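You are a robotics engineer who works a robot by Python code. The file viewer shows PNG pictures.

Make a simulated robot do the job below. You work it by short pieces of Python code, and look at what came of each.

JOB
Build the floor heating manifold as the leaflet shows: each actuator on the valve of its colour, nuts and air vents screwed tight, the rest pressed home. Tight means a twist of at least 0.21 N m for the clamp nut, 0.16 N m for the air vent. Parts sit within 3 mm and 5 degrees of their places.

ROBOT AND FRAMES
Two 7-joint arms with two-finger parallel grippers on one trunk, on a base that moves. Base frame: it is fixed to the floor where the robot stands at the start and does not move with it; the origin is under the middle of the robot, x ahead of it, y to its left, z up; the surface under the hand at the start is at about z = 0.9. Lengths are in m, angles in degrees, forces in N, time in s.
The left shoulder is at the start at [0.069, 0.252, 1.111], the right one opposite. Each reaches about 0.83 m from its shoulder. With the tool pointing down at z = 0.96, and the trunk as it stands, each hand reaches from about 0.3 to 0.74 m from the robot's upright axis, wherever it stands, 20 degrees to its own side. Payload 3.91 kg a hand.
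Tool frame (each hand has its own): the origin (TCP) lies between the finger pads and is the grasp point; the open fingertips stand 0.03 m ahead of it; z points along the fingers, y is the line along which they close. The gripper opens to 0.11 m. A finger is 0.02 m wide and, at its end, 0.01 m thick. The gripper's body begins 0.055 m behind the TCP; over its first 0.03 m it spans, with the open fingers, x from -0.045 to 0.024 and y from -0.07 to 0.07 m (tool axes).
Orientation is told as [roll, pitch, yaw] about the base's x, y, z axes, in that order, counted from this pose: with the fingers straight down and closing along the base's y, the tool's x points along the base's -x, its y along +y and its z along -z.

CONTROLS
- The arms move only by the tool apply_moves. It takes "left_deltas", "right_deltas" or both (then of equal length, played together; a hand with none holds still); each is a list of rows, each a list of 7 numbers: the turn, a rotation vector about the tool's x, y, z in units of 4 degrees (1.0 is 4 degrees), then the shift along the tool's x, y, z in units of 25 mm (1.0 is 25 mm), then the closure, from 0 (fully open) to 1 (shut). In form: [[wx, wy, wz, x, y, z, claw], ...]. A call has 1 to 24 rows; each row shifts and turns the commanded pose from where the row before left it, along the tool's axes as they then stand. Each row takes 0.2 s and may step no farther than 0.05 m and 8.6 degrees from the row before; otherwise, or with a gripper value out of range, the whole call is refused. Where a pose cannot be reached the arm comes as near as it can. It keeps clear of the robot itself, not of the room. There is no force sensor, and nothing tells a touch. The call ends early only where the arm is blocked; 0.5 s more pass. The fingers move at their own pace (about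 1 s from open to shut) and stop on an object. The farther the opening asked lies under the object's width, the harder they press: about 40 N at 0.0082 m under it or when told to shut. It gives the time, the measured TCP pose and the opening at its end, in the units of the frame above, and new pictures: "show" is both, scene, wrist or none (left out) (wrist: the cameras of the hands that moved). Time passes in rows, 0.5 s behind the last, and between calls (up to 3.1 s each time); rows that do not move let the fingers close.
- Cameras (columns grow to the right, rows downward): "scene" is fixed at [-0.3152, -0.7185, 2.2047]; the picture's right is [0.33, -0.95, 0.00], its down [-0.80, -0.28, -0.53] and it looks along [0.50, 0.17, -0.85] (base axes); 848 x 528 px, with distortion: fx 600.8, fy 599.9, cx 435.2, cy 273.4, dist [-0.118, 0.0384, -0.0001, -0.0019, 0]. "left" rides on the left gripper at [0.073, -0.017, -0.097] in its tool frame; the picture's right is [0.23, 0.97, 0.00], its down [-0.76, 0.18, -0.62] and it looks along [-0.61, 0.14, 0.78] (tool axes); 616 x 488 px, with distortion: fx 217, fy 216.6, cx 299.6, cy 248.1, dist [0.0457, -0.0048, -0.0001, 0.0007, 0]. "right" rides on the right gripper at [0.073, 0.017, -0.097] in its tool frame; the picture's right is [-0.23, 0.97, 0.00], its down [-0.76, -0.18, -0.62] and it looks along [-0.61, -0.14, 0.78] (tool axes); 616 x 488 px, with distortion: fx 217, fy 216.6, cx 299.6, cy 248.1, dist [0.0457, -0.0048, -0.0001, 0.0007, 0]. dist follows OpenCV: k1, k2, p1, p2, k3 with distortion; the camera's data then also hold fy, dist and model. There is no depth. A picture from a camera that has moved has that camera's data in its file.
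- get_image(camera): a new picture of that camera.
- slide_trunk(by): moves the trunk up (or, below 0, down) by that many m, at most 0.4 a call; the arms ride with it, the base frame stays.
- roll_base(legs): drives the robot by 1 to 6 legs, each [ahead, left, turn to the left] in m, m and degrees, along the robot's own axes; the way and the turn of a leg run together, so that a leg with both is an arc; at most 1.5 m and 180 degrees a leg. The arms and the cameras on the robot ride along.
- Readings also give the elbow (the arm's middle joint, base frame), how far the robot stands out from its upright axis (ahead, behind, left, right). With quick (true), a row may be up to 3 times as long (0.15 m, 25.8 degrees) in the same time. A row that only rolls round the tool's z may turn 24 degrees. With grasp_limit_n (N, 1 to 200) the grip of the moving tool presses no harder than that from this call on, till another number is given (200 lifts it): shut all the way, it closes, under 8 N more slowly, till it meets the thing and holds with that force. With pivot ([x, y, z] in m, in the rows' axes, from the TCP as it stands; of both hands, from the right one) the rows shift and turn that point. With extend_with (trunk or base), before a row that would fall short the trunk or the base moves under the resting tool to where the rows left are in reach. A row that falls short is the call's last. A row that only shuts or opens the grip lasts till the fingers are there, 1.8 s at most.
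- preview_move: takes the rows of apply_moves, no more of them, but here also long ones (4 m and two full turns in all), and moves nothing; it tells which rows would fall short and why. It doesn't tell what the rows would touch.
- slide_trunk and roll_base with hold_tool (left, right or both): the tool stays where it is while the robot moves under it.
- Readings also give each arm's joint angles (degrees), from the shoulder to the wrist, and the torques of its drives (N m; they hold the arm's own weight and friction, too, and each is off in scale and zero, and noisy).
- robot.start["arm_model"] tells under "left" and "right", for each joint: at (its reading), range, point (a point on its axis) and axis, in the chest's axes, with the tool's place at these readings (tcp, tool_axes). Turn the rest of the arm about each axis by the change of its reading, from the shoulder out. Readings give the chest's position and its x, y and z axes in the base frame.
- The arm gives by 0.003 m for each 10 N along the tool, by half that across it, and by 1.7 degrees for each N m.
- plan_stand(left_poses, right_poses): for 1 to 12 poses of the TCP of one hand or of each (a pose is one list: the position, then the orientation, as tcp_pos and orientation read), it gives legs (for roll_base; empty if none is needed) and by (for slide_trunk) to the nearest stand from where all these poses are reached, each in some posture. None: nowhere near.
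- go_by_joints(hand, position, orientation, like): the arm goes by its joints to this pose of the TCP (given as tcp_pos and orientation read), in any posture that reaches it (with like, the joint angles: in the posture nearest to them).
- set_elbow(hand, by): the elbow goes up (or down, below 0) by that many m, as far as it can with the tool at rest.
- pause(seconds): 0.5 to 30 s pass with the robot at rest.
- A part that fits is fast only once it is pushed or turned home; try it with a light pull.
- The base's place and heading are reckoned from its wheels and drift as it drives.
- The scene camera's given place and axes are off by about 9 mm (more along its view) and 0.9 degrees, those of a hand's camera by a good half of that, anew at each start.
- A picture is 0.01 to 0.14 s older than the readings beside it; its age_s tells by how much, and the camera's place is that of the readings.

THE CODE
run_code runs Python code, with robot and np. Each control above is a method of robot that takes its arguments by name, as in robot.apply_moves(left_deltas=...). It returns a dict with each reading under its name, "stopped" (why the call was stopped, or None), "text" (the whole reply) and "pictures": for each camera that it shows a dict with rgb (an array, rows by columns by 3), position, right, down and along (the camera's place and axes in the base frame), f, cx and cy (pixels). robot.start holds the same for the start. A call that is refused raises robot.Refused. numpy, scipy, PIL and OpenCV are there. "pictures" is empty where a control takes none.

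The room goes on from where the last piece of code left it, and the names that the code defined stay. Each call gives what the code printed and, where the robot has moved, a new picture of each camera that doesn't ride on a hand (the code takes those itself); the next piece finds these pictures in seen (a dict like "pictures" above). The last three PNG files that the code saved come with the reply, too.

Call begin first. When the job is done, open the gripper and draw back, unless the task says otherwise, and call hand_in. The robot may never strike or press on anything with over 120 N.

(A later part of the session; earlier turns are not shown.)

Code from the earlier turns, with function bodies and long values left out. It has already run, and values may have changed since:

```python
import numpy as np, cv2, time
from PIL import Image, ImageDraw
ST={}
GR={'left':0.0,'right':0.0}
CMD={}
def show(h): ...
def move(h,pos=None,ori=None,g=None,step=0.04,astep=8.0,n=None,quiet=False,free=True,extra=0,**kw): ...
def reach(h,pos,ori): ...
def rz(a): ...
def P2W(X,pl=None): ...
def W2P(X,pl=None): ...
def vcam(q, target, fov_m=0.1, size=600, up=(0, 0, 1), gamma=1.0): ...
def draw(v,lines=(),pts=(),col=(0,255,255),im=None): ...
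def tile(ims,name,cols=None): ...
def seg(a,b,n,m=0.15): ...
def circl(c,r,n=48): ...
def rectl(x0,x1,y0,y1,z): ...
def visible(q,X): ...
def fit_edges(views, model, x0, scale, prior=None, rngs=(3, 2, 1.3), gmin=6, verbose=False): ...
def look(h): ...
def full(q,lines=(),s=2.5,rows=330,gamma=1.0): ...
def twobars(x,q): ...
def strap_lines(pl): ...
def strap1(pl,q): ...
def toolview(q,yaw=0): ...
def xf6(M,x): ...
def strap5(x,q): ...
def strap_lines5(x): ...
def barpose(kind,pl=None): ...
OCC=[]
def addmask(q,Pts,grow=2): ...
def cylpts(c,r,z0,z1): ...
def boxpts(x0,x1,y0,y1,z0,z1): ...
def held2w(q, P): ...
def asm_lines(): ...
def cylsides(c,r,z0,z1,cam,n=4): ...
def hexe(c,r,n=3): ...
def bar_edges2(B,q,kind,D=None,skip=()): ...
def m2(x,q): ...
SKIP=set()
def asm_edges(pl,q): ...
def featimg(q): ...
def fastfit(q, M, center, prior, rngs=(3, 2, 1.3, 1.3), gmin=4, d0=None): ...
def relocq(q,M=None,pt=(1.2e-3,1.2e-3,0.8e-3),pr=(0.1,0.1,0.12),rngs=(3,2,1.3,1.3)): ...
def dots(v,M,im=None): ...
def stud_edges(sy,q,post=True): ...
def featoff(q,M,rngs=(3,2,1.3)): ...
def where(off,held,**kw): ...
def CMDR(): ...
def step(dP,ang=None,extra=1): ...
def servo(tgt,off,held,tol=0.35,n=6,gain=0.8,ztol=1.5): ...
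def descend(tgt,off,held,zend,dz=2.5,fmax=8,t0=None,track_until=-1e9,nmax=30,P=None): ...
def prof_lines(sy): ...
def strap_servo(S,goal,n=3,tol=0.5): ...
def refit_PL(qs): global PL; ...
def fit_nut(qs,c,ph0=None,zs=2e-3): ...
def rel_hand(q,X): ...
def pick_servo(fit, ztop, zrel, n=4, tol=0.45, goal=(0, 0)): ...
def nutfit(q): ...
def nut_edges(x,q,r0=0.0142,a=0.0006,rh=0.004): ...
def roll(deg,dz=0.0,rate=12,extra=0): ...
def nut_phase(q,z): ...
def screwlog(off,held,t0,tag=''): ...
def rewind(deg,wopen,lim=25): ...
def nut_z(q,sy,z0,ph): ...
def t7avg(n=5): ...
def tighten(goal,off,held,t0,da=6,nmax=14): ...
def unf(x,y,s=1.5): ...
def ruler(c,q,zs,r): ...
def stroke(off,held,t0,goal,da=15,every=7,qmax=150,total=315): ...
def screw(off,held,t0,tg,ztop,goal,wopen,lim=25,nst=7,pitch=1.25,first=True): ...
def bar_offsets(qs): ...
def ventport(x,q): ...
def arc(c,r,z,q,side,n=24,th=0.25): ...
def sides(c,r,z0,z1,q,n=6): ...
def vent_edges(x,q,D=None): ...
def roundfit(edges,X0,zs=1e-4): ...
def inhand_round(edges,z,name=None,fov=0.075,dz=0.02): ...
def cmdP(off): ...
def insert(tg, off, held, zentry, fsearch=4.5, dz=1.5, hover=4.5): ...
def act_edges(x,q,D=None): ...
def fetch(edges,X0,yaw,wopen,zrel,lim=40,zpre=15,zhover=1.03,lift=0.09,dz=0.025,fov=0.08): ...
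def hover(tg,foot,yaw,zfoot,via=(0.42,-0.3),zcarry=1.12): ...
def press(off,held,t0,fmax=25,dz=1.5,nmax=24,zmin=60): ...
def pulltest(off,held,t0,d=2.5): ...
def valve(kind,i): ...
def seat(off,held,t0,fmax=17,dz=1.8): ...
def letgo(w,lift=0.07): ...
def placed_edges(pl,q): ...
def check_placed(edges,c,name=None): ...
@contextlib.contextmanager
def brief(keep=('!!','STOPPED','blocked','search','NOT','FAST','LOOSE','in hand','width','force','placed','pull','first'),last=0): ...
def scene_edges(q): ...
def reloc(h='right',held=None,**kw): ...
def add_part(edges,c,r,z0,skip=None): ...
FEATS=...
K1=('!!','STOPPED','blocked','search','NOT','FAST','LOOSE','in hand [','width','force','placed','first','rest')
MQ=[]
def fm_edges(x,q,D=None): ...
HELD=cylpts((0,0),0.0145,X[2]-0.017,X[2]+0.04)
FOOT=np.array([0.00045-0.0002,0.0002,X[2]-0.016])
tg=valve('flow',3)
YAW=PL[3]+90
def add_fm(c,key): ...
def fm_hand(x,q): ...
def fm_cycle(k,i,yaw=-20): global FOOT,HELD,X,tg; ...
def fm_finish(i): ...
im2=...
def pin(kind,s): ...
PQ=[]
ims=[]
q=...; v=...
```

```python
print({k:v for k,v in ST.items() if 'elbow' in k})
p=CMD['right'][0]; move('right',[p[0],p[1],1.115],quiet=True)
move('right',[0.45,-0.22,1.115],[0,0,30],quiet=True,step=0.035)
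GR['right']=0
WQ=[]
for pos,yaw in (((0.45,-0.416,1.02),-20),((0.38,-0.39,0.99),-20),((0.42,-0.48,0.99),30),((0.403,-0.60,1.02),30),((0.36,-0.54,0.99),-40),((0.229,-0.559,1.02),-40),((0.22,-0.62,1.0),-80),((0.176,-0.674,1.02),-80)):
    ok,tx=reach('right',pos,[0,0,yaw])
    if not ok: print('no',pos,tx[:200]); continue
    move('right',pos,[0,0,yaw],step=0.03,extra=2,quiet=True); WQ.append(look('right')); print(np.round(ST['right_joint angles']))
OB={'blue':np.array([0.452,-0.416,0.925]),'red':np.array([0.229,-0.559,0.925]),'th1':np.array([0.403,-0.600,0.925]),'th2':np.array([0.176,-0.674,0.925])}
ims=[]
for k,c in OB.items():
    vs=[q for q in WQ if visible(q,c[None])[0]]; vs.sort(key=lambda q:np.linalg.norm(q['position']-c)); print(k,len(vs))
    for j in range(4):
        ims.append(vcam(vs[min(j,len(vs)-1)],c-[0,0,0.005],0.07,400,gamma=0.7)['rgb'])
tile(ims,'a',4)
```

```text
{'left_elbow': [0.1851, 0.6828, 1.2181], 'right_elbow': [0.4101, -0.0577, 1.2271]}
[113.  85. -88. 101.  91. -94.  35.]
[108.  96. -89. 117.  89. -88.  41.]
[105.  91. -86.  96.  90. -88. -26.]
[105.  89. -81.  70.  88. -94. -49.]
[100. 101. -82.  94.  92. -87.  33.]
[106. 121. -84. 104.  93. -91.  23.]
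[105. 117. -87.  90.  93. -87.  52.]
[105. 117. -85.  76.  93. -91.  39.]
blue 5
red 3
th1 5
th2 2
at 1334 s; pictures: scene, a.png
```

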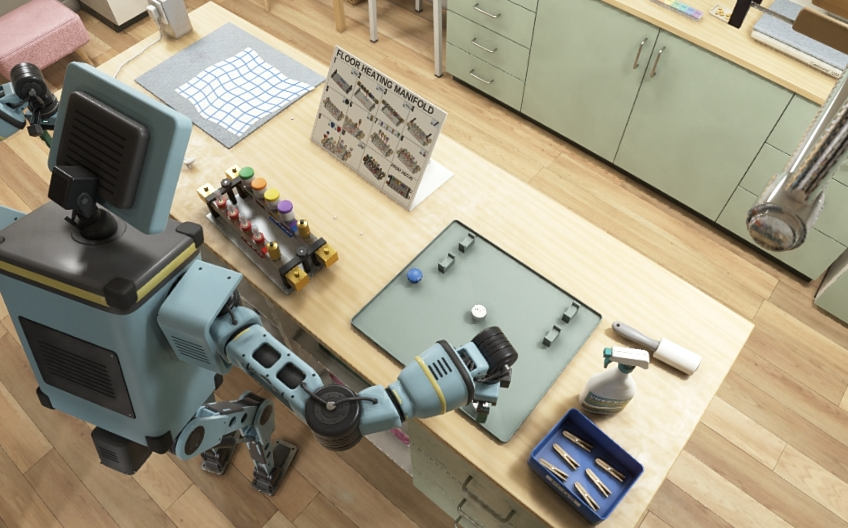

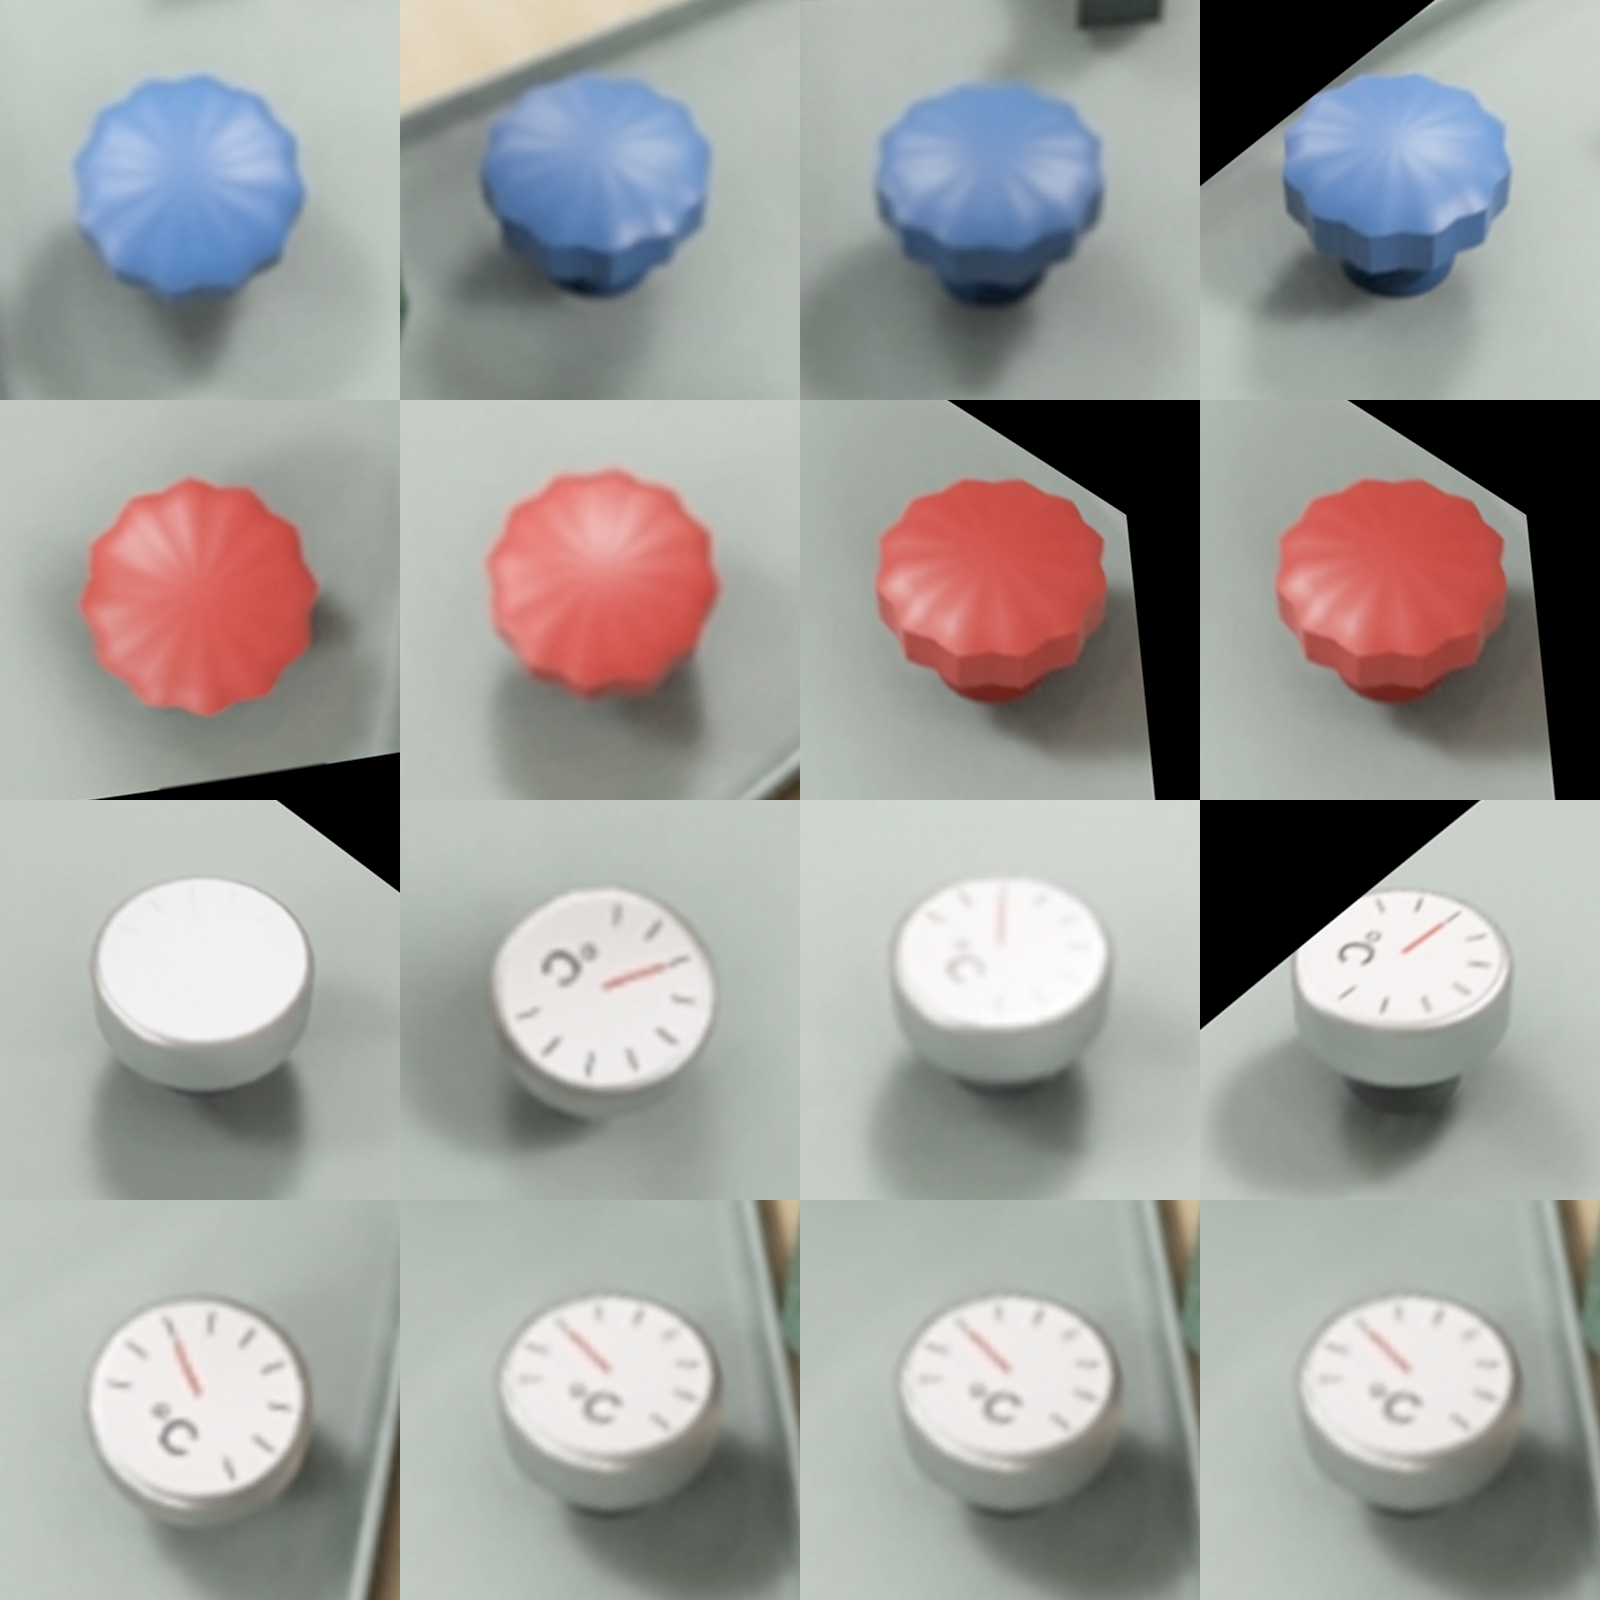

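```python
WD=[0.020,0.0185,0.009]   # peak r, valley r, rim height ; x[2]= top rim z
def star(c,z,ph,q,side,D,th=0.15):
    a=np.radians(ph+15*np.arange(25)); r=np.where(np.arange(25)%2==0,D[0],D[1]); V=np.c_[c[0]+r*np.cos(a),c[1]+r*np.sin(a),np.full(25,z)]
    M=np.vstack([seg(V[i],V[i+1],2,0.3) for i in range(24)])
    d=M[:,:2]-q['position'][:2]; d/=np.linalg.norm(d,axis=1,keepdims=True); nr=np.c_[M[:,4],-M[:,3]]; rad=M[:,:2]-np.array(c[:2]); rad/=np.linalg.norm(rad,axis=1,keepdims=True)
    return np.c_[M,((d*nr).sum(1)*side>th)&((d*rad).sum(1)*side>th)]
def wheel4(x,q,D=None):
    D=WD if D is None else D
    return np.vstack([star(x,x[2],x[3],q,1,D),star(x,x[2]-D[2],x[3],q,-1,D,0.3)])
def wviews(c,Q): return [q for q in Q if visible(q,np.array([c[:3]]))[0] and np.linalg.norm(q['position']-c[:3])<0.26]
WH={}
for k in('blue','red'):
    c=OB[k]; vs=wviews(c,WQ+MQ); best=None
    for ph in range(0,30,5):
        x,info=fit_edges(vs,wheel4,[c[0],c[1],0.928,ph],[1e-3]*3+[1],rngs=(4,2,1.3))
        if best is None or info['med']<best[1]['med']: best=(x,info)
    x,info=fit_edges(vs,lambda x,q:wheel4(x[:4],q,x[4:]),np.r_[best[0],WD],[1e-3]*3+[1]+[1e-3]*3,rngs=(2,1.3,1.3))
    print(k,len(vs),x.round(4),info); WH[k]=x
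ims=[]
for k in('blue','red'):
    x=WH[k]; vs=wviews(x,WQ+MQ); vs.sort(key=lambda q:np.linalg.norm(q['position']-x[:3]))
    for j in range(4):
        q=vs[min(j,len(vs)-1)]; v=vcam(q,x[:3]-[0,0,0.008],0.06,450,gamma=0.7); ims.append(dots(v,wheel4(x[:4],q,x[4:]),draw(v,[circl((x[0],x[1],0.9035),0.0105)])))
tile(ims,'a',4)
```

```text
blue 7 [ 0.4527 -0.4146  0.9314 16.1377  0.0192  0.0179  0.011 ] {'n': 232, 'med': 0.41}
red 4 [ 0.2293 -0.5593  0.9311 23.2203  0.0198  0.0183  0.0093] {'n': 143, 'med': 0.36}
at 1334 s; pictures: a.png
```

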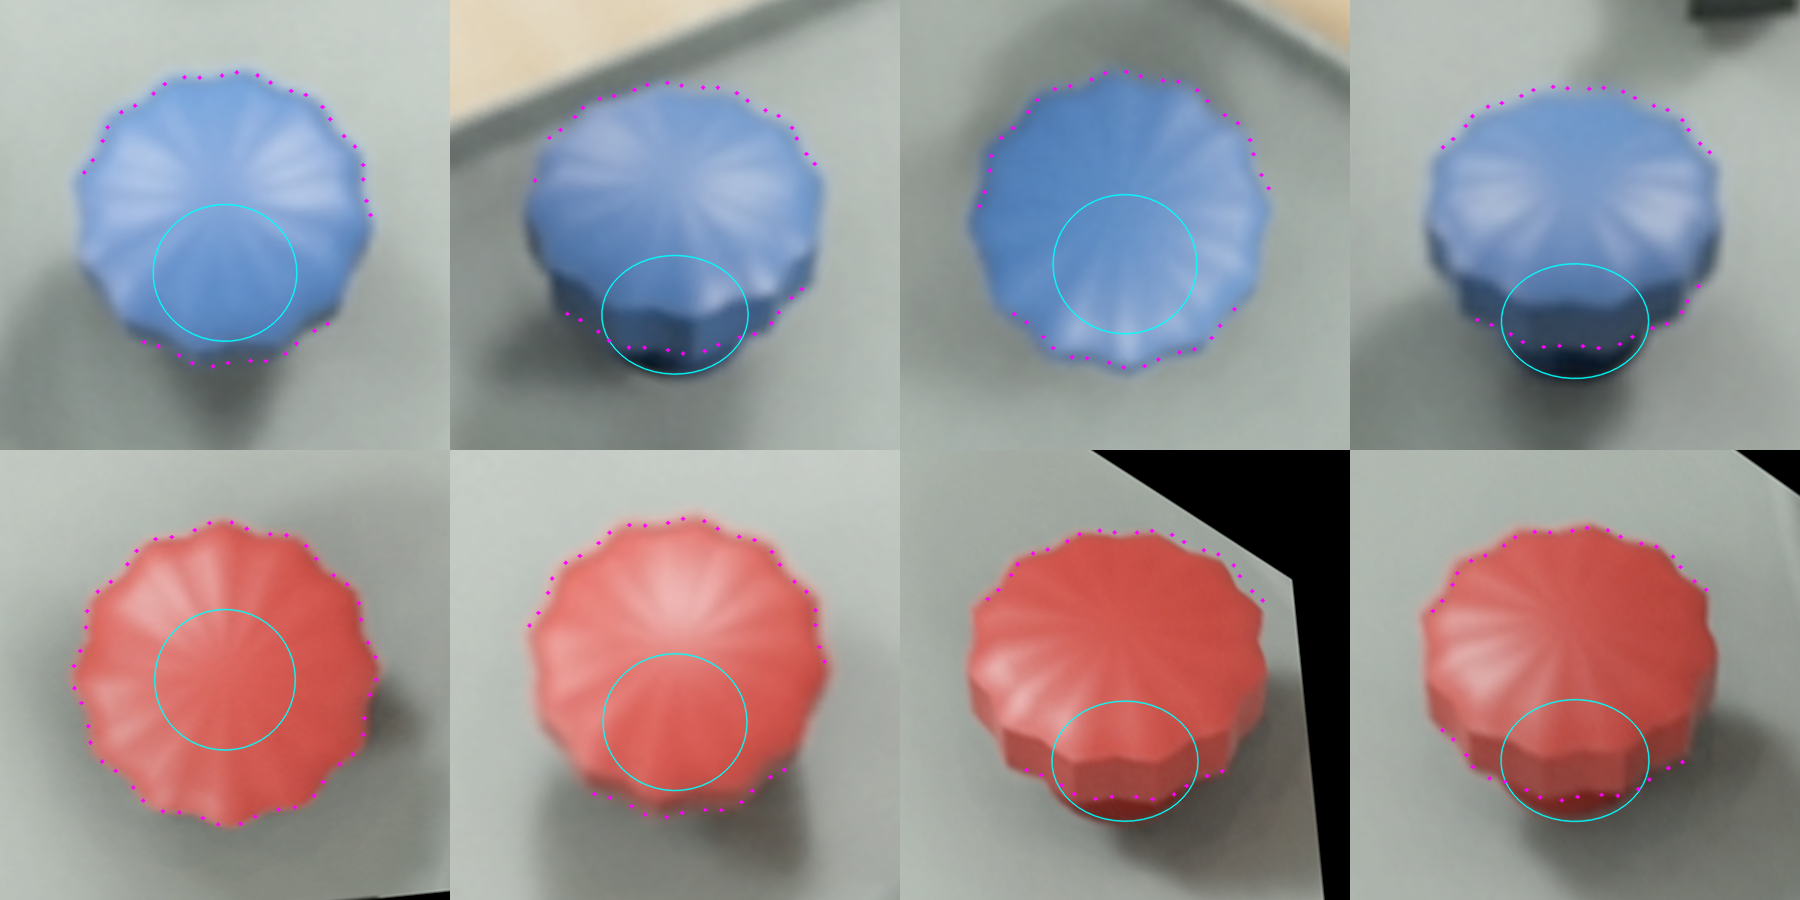

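```python
WD=[0.0198,0.0183,0.0098]
def wheel_model(ph):
    def m(x,q):
        return wheel4([x[0],x[1],x[2],15 if np.abs(q['tp'][0]).max()<1e-6 else ph],q)
    return m
move('right',[0.2,-0.64,1.06],[0,0,-60],quiet=True)
move('right',[0.40,-0.45,1.07],[0,0,30],quiet=True,step=0.035)
GR['right']=1-0.056/0.11
move('right',[0.4527,-0.4146,1.02],[0,0,61.1],quiet=True,step=0.03,extra=2)
q=look('right'); x,info=fit_edges([q],wheel4,np.r_[WH['blue'][:2],0.931,WH['blue'][3]],[1e-3]*3+[1],prior=[3e-3,3e-3,1e-4,5]); print(x,info)
fl=[]
for s in(-1,1):
    fl.append(rectl(-0.01,0.01,s*0.028,s*0.038,0)@rz(61.1).T+[x[0],x[1],0.916])
v=vcam(q,x[:3],0.16,900,gamma=0.8); tile([dots(v,wheel4(x,q),draw(v,fl))],'a',1); WB=x
```

```text
[ 0.4521 -0.4165  0.931  15.8059] {'n': 37, 'med': 0.08}
at 1340 s; pictures: scene, a.png
```

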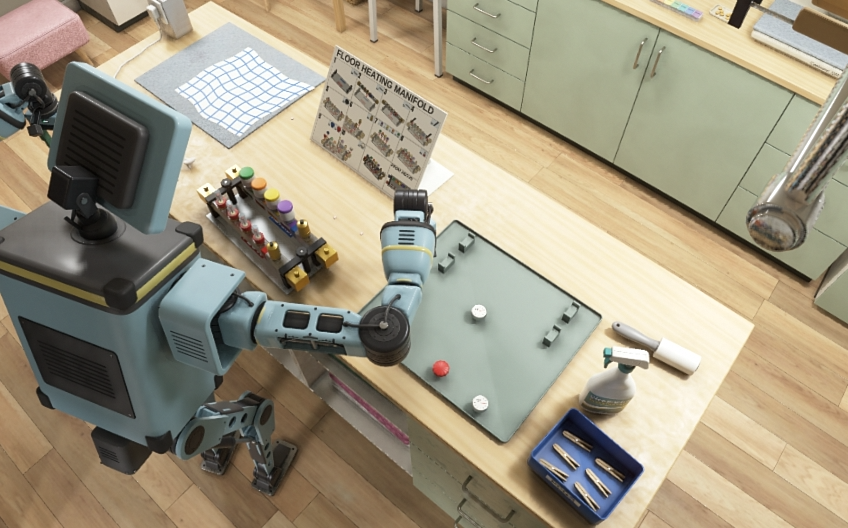

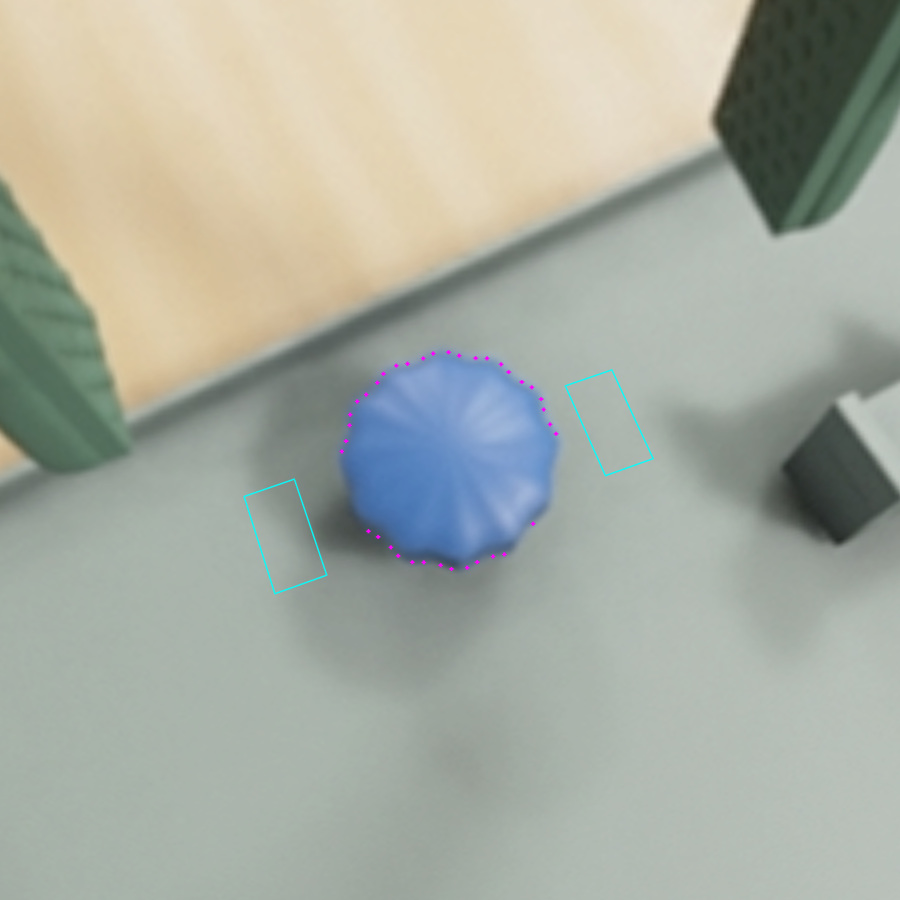

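```python
wm=wheel_model(15.9)
X,im=fetch(wm,WB[:3],60.9,0.054,15,lim=40,zhover=1.01,dz=-0.005,fov=0.08)
print(X); tile([im],'a',1)
```

```text
first look [ 0.4537 -0.4148  0.931 ] {'n': 38, 'med': 0.1}
 part in hand frame [  2.   -0.8 -76.9] [ 0.4537 -0.4148  0.931 ] 38 0.06
 part in hand frame [  0.8   1.6 -35.9] [ 0.4528 -0.4151  0.931 ] 38 0.08
 part in hand frame [  0.3   1.1 -35.5] [ 0.4527 -0.4149  0.931 ] 38 0.12
 part in hand frame [  0.3   1.1 -35.5] [ 0.4527 -0.4149  0.931 ] 38 0.13
 part in hand frame [ -0.   -1.1 -13.1] [ 0.4524 -0.4148  0.931 ] 36 0.13
 part in hand frame [ -0.6  -0.5 -15.1] [ 0.4526 -0.415   0.931 ] 37 0.13
 part in hand frame [ -0.3   0.5 -14.6] [ 0.4523 -0.4154  0.9309] 38 0.15
force [-1.02 -0.04  0.12]
width 0.0365
in hand [  0.16  -0.2  -15.57] {'n': 30, 'med': 0.09} with tilt [  0.11  -0.19 -15.56] -0.44 {'n': 30, 'med': 0.05}
[ 0.0002 -0.0002 -0.0156]
at 1350 s; pictures: scene, a.png
```

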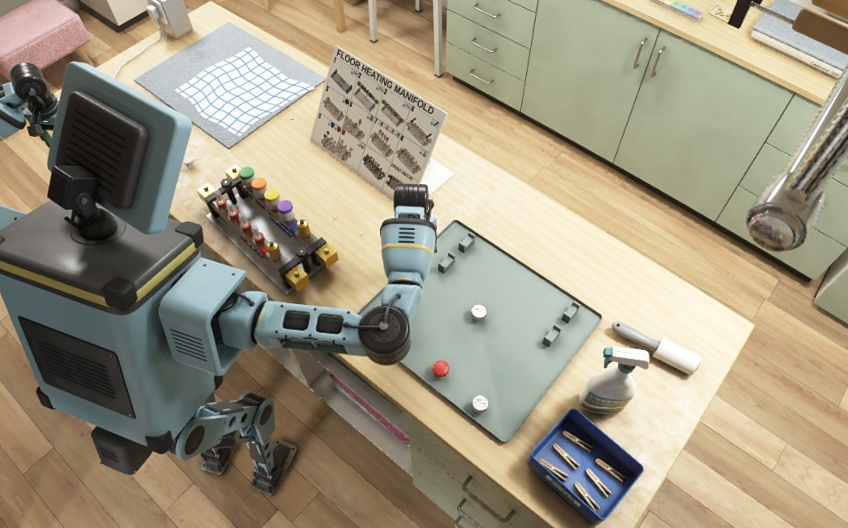

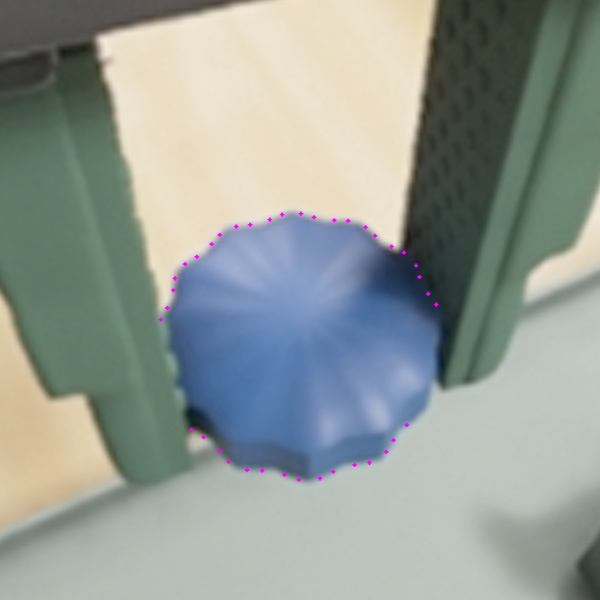

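```python
HELD=np.r_[cylpts((0,0),0.021,X[2]-0.011,X[2]+0.004),cylpts((0,0),0.0115,X[2]-0.028,X[2])]
FOOT=np.array([X[0]-0.0002,0.0002,X[2]-0.0275]); tg=pin('ret',1)
hover(tg,FOOT,YAW,100,via=(0.47,-0.22),zcarry=1.115)
q,P=servo([tg[0],tg[1],88],FOOT,HELD,tol=0.5,n=3)
Image.fromarray(full(q,asm_lines(),2.5)).save('a.png')
```

```text
right tgt [0.5903 0.1695 1.0474] [-0.   0.  64.6] err [ 0.2  1.  -2.8] [-0.2 -0.1 -0.1] w 0.0365 q [114  -4 -86  57  90 -95  -3]
 servo [ 46.7 199.8  98.6] ang [-0.18 -0.17 -0.16] [-0.6  0.3 -0.1] 44 0.18
 servo [ 47.2 199.5  88.7] ang [-0.17 -0.14 -0.16] [-0.1  0.3  0.1] 44 0.19
at 1358 s; pictures: scene, a.png
```

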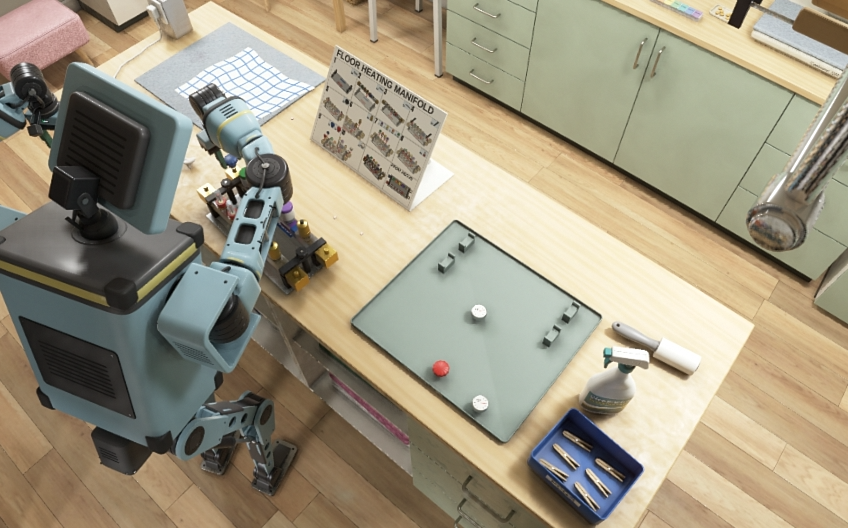

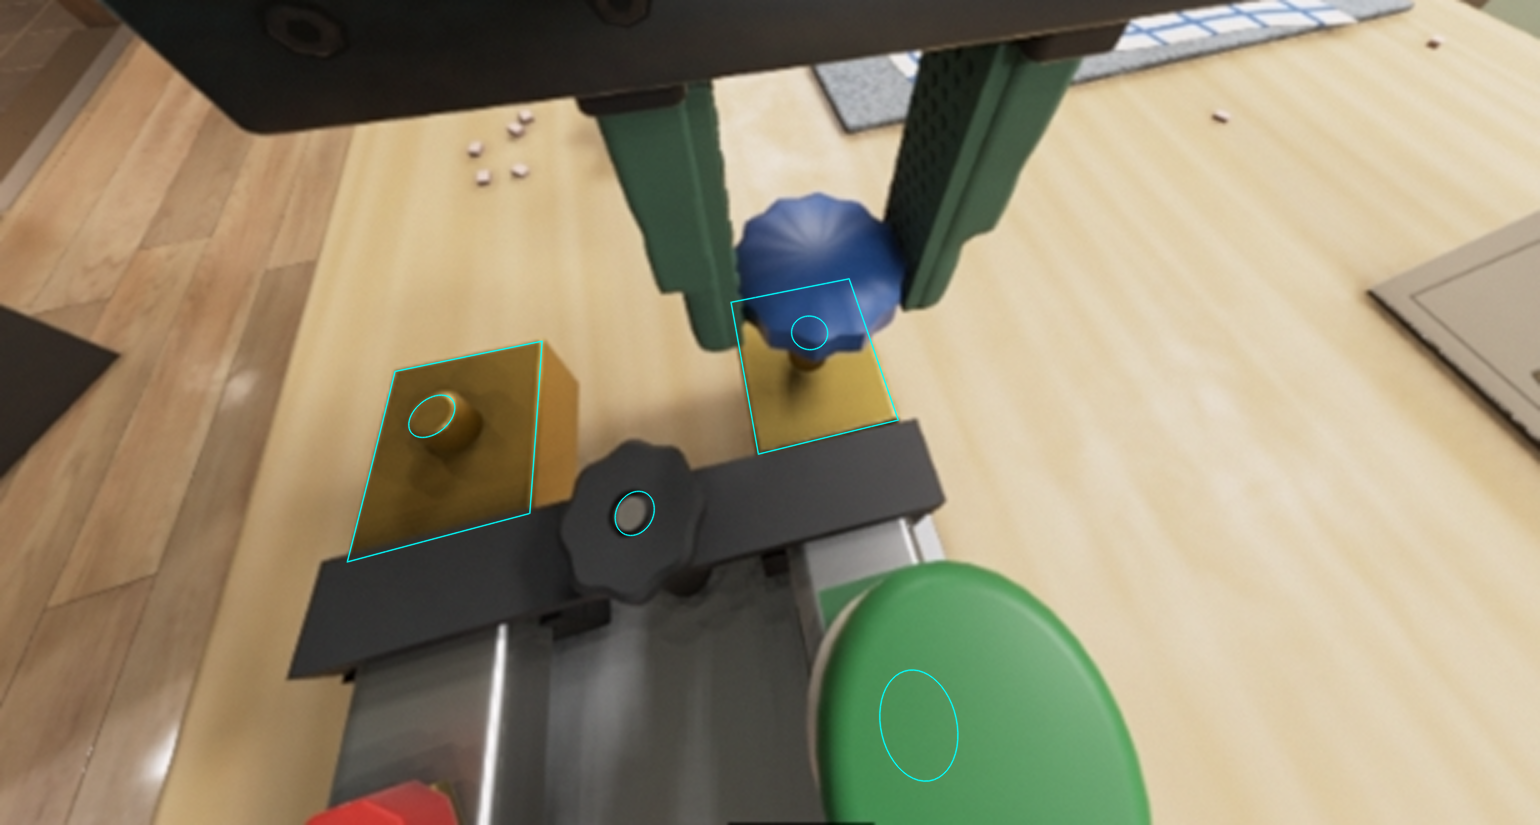

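```python
ok,P,t0=insert(tg,FOOT,HELD,79.3)
if ok: fast,P=seat(FOOT,HELD,t0,fmax=16)
q=reloc(held=HELD)
v=vcam(q,P2W([tg[0]/1000,tg[1]/1000,0.08]),0.1,700,gamma=0.7); tile([draw(v,asm_lines())],'a',1)
```

```text
servo [ 47.2 199.5  88.7] ang [-0.18 -0.14 -0.16] [-0.1  0.3  0.1] 44 0.17
 servo [ 47.4 200.3  83.8] ang [-0.17 -0.11 -0.13] [-0.3  0.8 -0. ] 41 0.15
 servo [ 47.4 200.5  84. ] ang [-0.17 -0.12 -0.12] [-0.2  1.   0. ] 41 0.16
 servo [ 47.7 198.9  84. ] ang [-0.19 -0.13 -0.19] [-0.3  0.2 -0.2] 41 0.19
 servo [ 47.  200.5  83.8] ang [-0.2  -0.1  -0.13] [0.2 0.4 0.3] 43 0.16
 down [ 48.1 199.4  82.1] cmdz 82.3 F [-0.4  0.1 -1.2] ang [-0.21 -0.07 -0.19] 42 0.17
 down [ 46.4 200.1  80.3] cmdz 80.8 F [-0.2  0.9  0.2] ang [-0.19 -0.12 -0.18] 41 0.19
 down [ 46.9 200.9  79.4] cmdz 79.3 F [-0.   0.8 -1.1] ang [-0.2  -0.11 -0.13] 41 0.17
 down [ 47.5 199.9  77.1] cmdz 77.8 F [1.  1.9 0.1] ang [-0.2  -0.11 -0.2 ] 38 0.3
 down [ 47.3 200.1  76.2] cmdz 76.3 F [-0.1  0.7 -1.7] ang [-0.15 -0.08 -0.14] 43 0.25
 press [ 47.2 200.1  72.9] cmdz 74.5 F [-0.5 -0.1 -1.2] ang [-0.2  -0.1  -0.15] 40 0.16
 press [ 47.2 200.   72.1] cmdz 72.7 F [ 1.7 -1.  -1.2] ang [-0.08 -0.01 -0.1 ] 38 0.18
 press [ 47.2 200.   70. ] cmdz 70.9 F [ 0.7  1.3 -1.3] ang [-0.17 -0.05 -0.16] 37 0.16
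 press [ 47.1 200.   67.8] cmdz 69.1 F [ 0.2  1.4 -1.1] ang [-0.23 -0.09 -0.13] 37 0.15
 press [ 47.1 200.   66.6] cmdz 67.3 F [-0.2  0.6 -0.6] ang [-0.21 -0.1  -0.14] 38 0.15
 press [ 46.8 199.8  64.9] cmdz 65.5 F [ 0.4 -0.9 -2.1] ang [-0.03 -0.13 -0.08] 40 0.12
 press [ 46.7 200.3  64.6] cmdz 63.7 F [ 1.5 -1.  -3.8] ang [-0.04  0.04 -0.12] 36 0.15
 press [ 46.7 200.3  64.6] cmdz 61.9 F [ 0.3 -0.5 -6.9] ang [-0.03  0.   -0.12] 39 0.12
 press [ 46.7 200.3  64.6] cmdz 60.1 F [ -0.1  -0.3 -11.1] ang [-0.04  0.01 -0.11] 38 0.13
 press [ 46.7 200.4  64.5] cmdz 58.3 F [ -0.8  -0.6 -14.9] ang [-0.04  0.02 -0.11] 38 0.14
 press [ 46.7 200.4  64.4] cmdz 56.5 F [  0.7   1.8 -18.5] ang [-0.04  0.04 -0.12] 38 0.17
rest q7 -2.6 P [ 46.7 200.3  64.6] cmdz 62.7 F [ 1.  -0.7 -5. ] t7 0.0 ang [-0.04 -0.01 -0.11] w 0.0365 [-0.2  0.6  0.3] 36
pull q7 -2.8 P [ 46.7 200.3  64.6] cmdz 64.3 F [ 2.5  0.7 -0.2] t7 0.0 ang [-0.13  0.06 -0.13] w 0.0365 [-0.2  0.6 -0.3] 36
pull q7 -2.7 P [ 46.7 200.3  64.7] cmdz 65.1 F [3.2 0.9 1.3] t7 -0.02 ang [-0.13  0.06 -0.11] w 0.0365 [-0.2  0.6 -0.5] 35
pull q7 -2.8 P [ 46.7 200.3  64.8] cmdz 65.9 F [2.5 2.1 1.3] t7 -0.01 ang [-0.14  0.06 -0.12] w 0.0365 [-0.2  0.6 -0.7] 37
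pull q7 -2.7 P [ 46.7 200.3  64.7] cmdz 66.7 F [2.9 1.3 2.6] t7 0.01 ang [-0.24  0.08 -0.13] w 0.0365 [-0.4  0.8 -0.7] 36
pull q7 -2.7 P [ 46.7 200.2  64.7] cmdz 67.5 F [2.5 1.3 2.6] t7 0.01 ang [-0.24  0.07 -0.13] w 0.0365 [-0.4  0.8 -1. ] 38
press q7 -2.8 P [ 46.8 200.3  64.4] cmdz 59.6 F [  0.3  -0.8 -12.3] t7 -0.07 ang [-0.06  0.08 -0.11] w 0.0365 [-0.4  0.6  1.5] 35
FAST [ 46.7 200.3  64.6]
at 1375 s; pictures: scene, a.png
```

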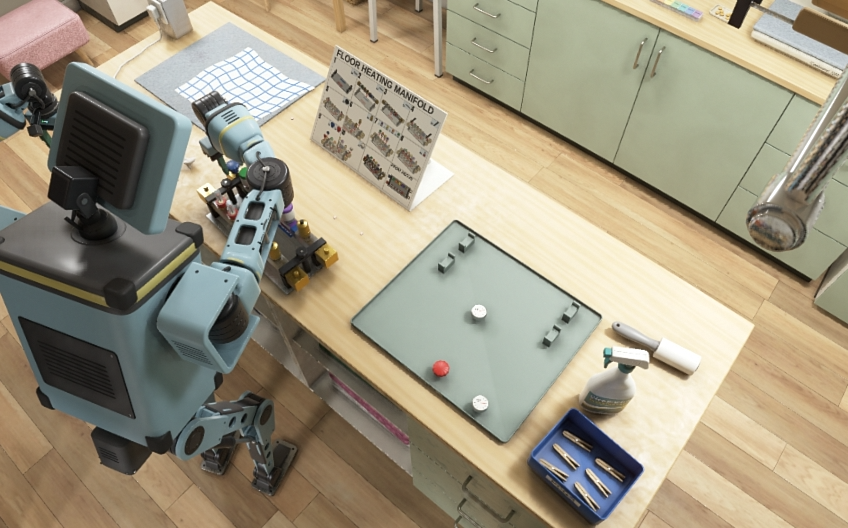

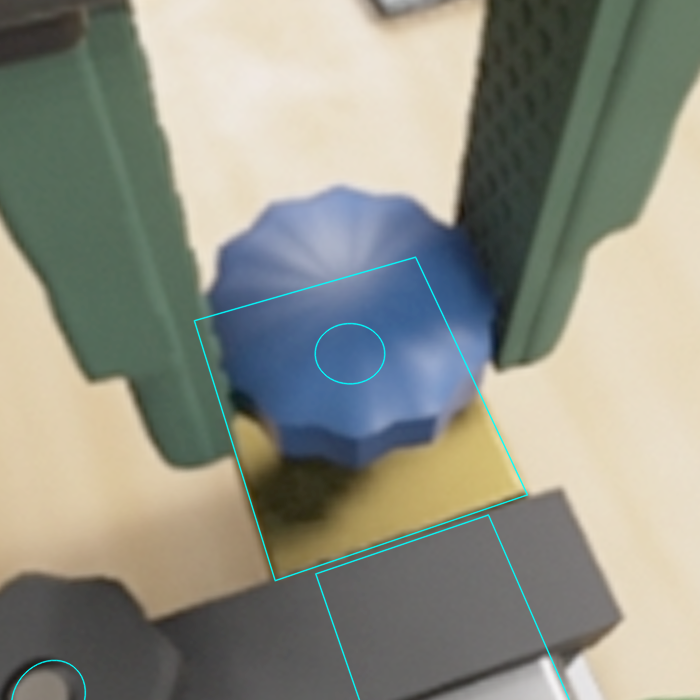

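```python
letgo(0.054,lift=0.07)
c=np.array([tg[0]/1000,tg[1]/1000,0.0923]); wmp=wheel_model(YAW+15)
q=check_placed(wmp,c); im1=dots(vcam(q,P2W(c),0.09,600,gamma=0.7),wmp(P2W(c),q))
OCC.append(np.r_[cylpts(c,0.0205,0.082,0.094),cylpts(c,0.011,0.065,0.097)]); FEATS.append((wmp,c,len(OCC)-1)); SKIP.add(('ret',4))
p=CMD['right'][0]; move('right',[p[0],p[1],1.115],quiet=True)
move('right',[0.45,-0.22,1.115],[0,0,30],quiet=True,step=0.035)
move('right',[0.32,-0.48,1.09],[0,0,-21.8],quiet=True,step=0.035)
move('right',[0.2293,-0.5593,1.02],[0,0,-21.8],quiet=True,step=0.03,extra=2)
q=look('right'); x,info=fit_edges([q],wheel4,np.r_[WH['red'][:2],0.931,WH['red'][3]],[1e-3]*3+[1],prior=[3e-3,3e-3,1e-4,5]); print(x,info)
fl=[rectl(-0.01,0.01,s*0.028,s*0.038,0)@rz(-21.8).T+[x[0],x[1],0.916] for s in(-1,1)]
v=vcam(q,x[:3],0.16,600,gamma=0.8); tile([im1,dots(v,wheel4(x,q),draw(v,fl))],'a',2); WR=x; show('right')
```

```text
placed at [ 47.2 200.4  91.9] {'n': 39, 'med': 0.11}
[ 0.2291 -0.5596  0.931  23.0886] {'n': 39, 'med': 0.17}
right pos [ 0.2306 -0.5594  1.0192] ori [0.3, 0.0, -21.6] w 0.0544 q [115.2, 120.4, -88.5, 103.6, 89.4, -95.5, 4.8] t 1384.1
at 1384 s; pictures: scene, a.png
```

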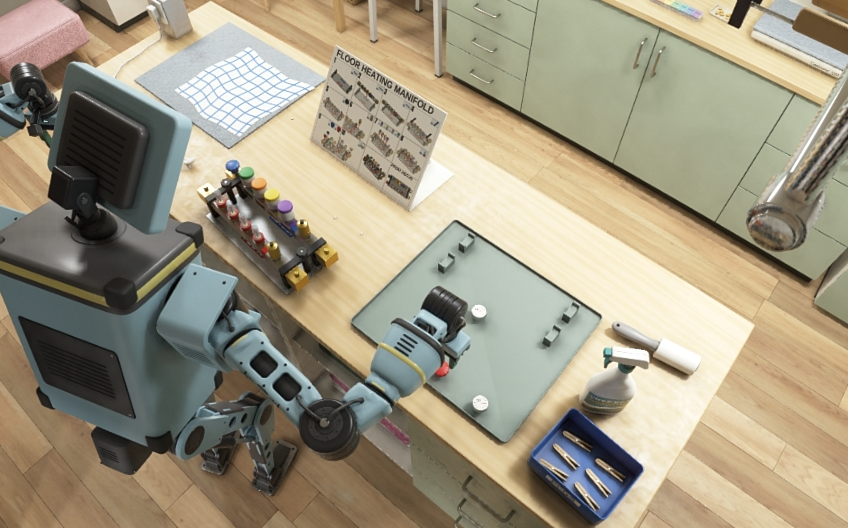

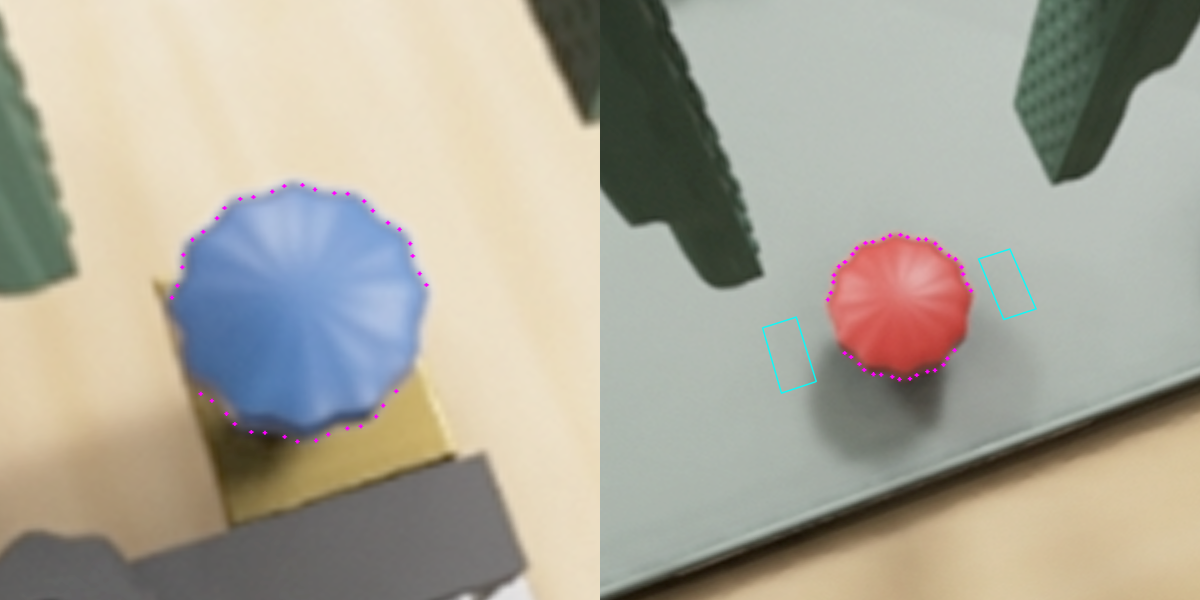

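```python
wm=wheel_model(23.1)
with brief(keep=K1,last=2):
    X,im=fetch(wm,WR[:3],-21.9,0.054,15,lim=40,zhover=1.01,dz=-0.005,fov=0.08)
assert 0.035<ST['right_gripper_width']<0.038
HELD=np.r_[cylpts((0,0),0.021,X[2]-0.011,X[2]+0.004),cylpts((0,0),0.0115,X[2]-0.028,X[2])]
FOOT=np.array([X[0]-0.0002,0.0002,X[2]-0.0275]); tg=pin('flow',1)+[0.15,0.1]
move('right',[0.36,-0.42,1.10],[0,0,0],quiet=True,step=0.035)
hover(tg,FOOT,YAW,100,via=(0.45,-0.22),zcarry=1.115)
q,P=servo([tg[0],tg[1],88],FOOT,HELD,tol=0.5,n=3)
tile([im],'b',1); Image.fromarray(full(q,asm_lines(),2.5)).save('a.png')
```

```text
first look [ 0.2294 -0.5605  0.9309] {'n': 38, 'med': 0.17}
force [-1.55  1.03  1.16]
width 0.0361
in hand [  0.63  -0.21 -15.95] {'n': 28, 'med': 0.11} with tilt [  0.53  -0.2  -15.93] -0.82 {'n': 28, 'med': 0.09}
right tgt [0.5037 0.2098 1.0478] [-0.   0.  64.6] err [ 1.6 -1.8 -2.4] [-0.2 -0.1 -0.2] w 0.0361 q [116  -4 -87  75  94 -94  15]
 servo [-46.5 199.5  97.7] ang [-0.23 -0.19 -0.18] [-0.   0.4 -0.5] 138 0.43
 servo [-48.4 198.8  87.8] ang [-0.18 -0.11 -0.16] [-0.  -0.1 -1.3] 87 0.37
 servo [-48.  199.5  88. ] ang [-0.2  -0.1  -0.13] [-0.2 -0.1 -0.8] 85 0.44
at 1401 s; pictures: scene, b.png, a.png
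```

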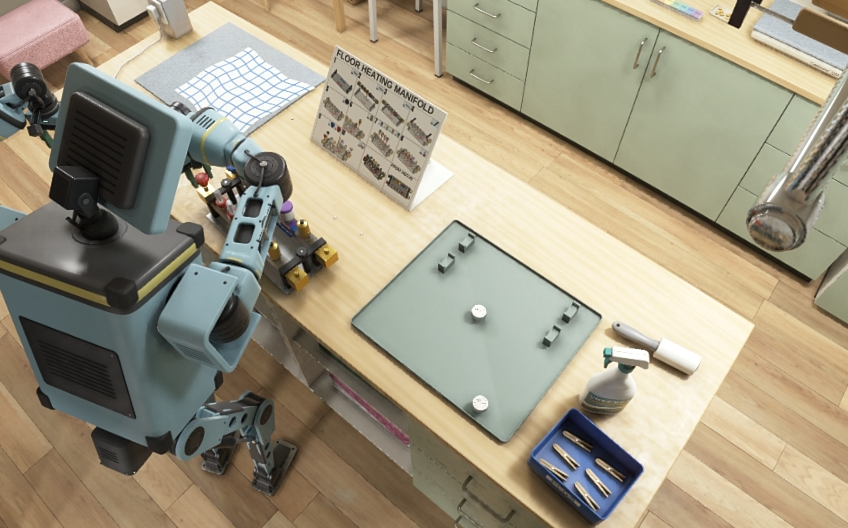

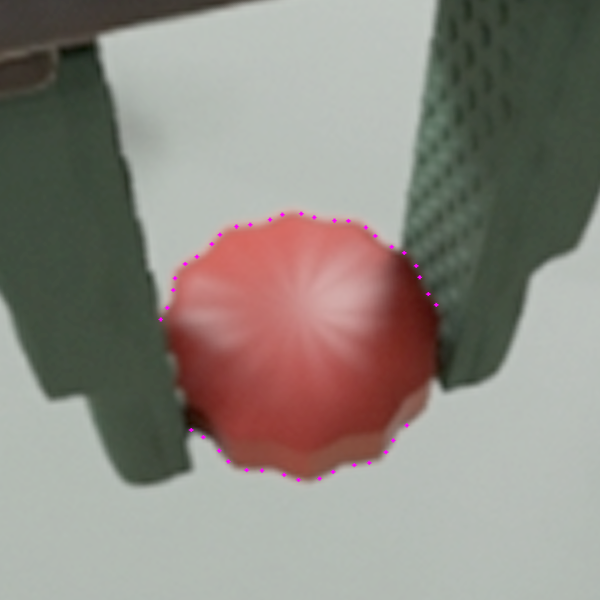

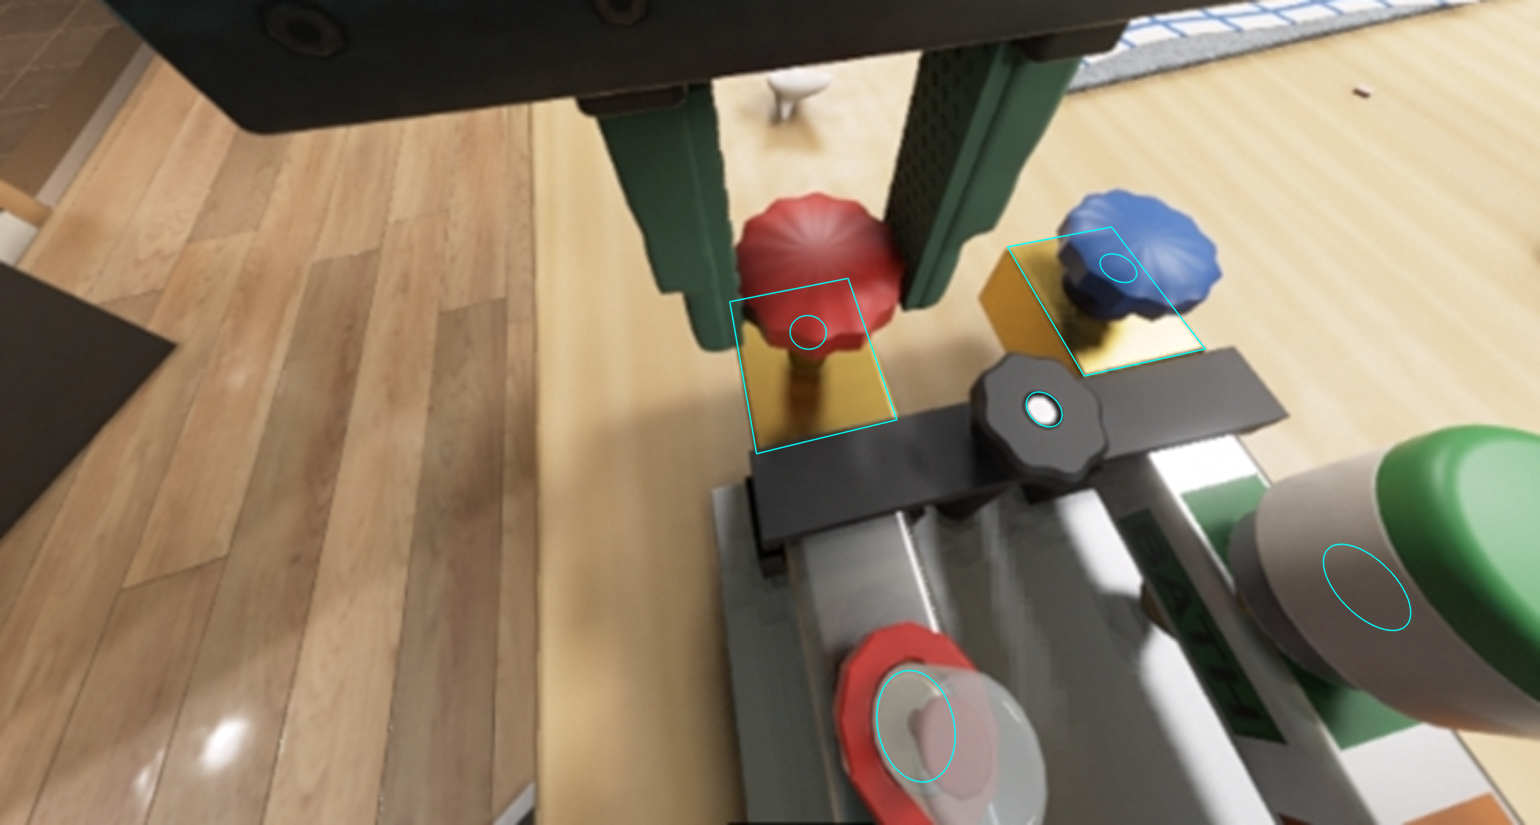

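```python
with brief(keep=K1+('press','pull','down'),last=2):
    ok,P,t0=insert(tg,FOOT,HELD,79.3)
    if ok: fast,P=seat(FOOT,HELD,t0,fmax=16)
q=reloc(held=HELD)
v=vcam(q,P2W([tg[0]/1000,tg[1]/1000,0.08]),0.1,700,gamma=0.7); tile([draw(v,asm_lines())],'a',1)
```

```text
down [-48.  199.6  82.1] cmdz 84.9 F [ 0.3  0.2 -0.8] ang [-0.19 -0.12 -0.14] 84 0.48
 down [-48.1 199.5  81. ] cmdz 83.4 F [-0.3  0.3 -0.2] ang [-0.2  -0.16 -0.13] 81 0.46
 down [-47.4 200.1  80.2] cmdz 81.9 F [ 0.   1.5 -0.4] ang [-0.15 -0.08 -0.11] 80 0.47
 down [-48.8 199.7  78.3] cmdz 80.4 F [ 0.6  1.  -0.6] ang [-0.22 -0.11 -0.14] 81 0.42
 down [-48.7 199.7  77.2] cmdz 78.9 F [-0.   0.4 -0.1] ang [-0.19 -0.08 -0.15] 81 0.42
 down [-48.2 199.3  76.3] cmdz 77.4 F [-0.   2.  -2.2] ang [-0.06 -0.09 -0.16] 81 0.4
 press [-48.3 199.5  73.3] cmdz 75.6 F [-0.   1.  -0.6] ang [-0.2  -0.11 -0.14] 81 0.35
 press [-48.4 199.4  72.2] cmdz 73.8 F [-0.3 -0.  -0.4] ang [-0.26 -0.12 -0.1 ] 80 0.37
 press [-49.  200.   69.9] cmdz 72.0 F [-0.8  0.9 -0.6] ang [-0.33 -0.16 -0.1 ] 81 0.33
 press [-48.9 200.   67.7] cmdz 70.2 F [-0.6  0.2 -1.2] ang [-0.28 -0.13 -0.12] 81 0.38
 press [-48.9 200.   66.3] cmdz 68.4 F [-0.3 -0.1 -0.9] ang [-0.2  -0.1  -0.14] 81 0.38
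 press [-48.9 200.   64.5] cmdz 66.6 F [ 0.5  0.9 -0.6] ang [-0.21 -0.11 -0.13] 82 0.38
 press [-48.6 199.9  64.2] cmdz 64.8 F [-0.7  2.3 -4.8] ang [-0.16  0.12 -0.12] 77 0.36
 press [-48.6 199.8  64.1] cmdz 63.0 F [-2.8  0.9 -8. ] ang [-0.16  0.09 -0.12] 80 0.32
 press [-48.6 199.8  64.1] cmdz 61.2 F [ -2.    4.1 -12.3] ang [-0.15  0.07 -0.13] 79 0.4
 press [-48.5 199.8  64. ] cmdz 59.4 F [ -2.4   4.7 -16.3] ang [-0.14  0.05 -0.14] 78 0.46
rest q7 15.1 P [-48.6 199.8  64.1] cmdz 62.3 F [ -1.7   3.  -10.9] t7 0.03 ang [-0.16  0.08 -0.13] w 0.0361 [-0.1 -0.2  0.2] 80
pull q7 15.1 P [-48.6 199.8  64.2] cmdz 63.9 F [-1.   4.2 -8.1] t7 -0.04 ang [-0.17  0.09 -0.11] w 0.0361 [-0.1 -0.2 -0.3] 80
pull q7 15.1 P [-48.6 199.8  64.2] cmdz 64.7 F [-1.5  1.8 -3.1] t7 0.03 ang [-0.18  0.1  -0.12] w 0.0361 [-0.1 -0.1 -0.5] 80
pull q7 15.1 P [-48.6 199.9  64.2] cmdz 65.5 F [-1.9  1.3 -2.2] t7 0.02 ang [-0.23  0.11 -0.12] w 0.0361 [-0.1 -0.1 -0.8] 77
pull q7 15.3 P [-48.6 199.8  64.3] cmdz 66.3 F [-2.4 -0.8 -0.5] t7 -0.01 ang [-0.18  0.11 -0.11] w 0.0361 [-0.1 -0.2 -1. ] 78
pull q7 15.2 P [-48.6 199.8  64.3] cmdz 67.1 F [-0.9 -0.6  2. ] t7 0.02 ang [-0.19  0.12 -0.1 ] w 0.0361 [-0.1 -0.1 -1.3] 78
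press q7 15.0 P [-48.5 199.8  64. ] cmdz 59.1 F [ -1.5   1.3 -12.9] t7 -0.01 ang [-0.15  0.04 -0.13] w 0.0361 [-0.1 -0.2  1.2] 77
FAST [-48.6 199.8  64.1]
at 1416 s; pictures: scene, a.png
```

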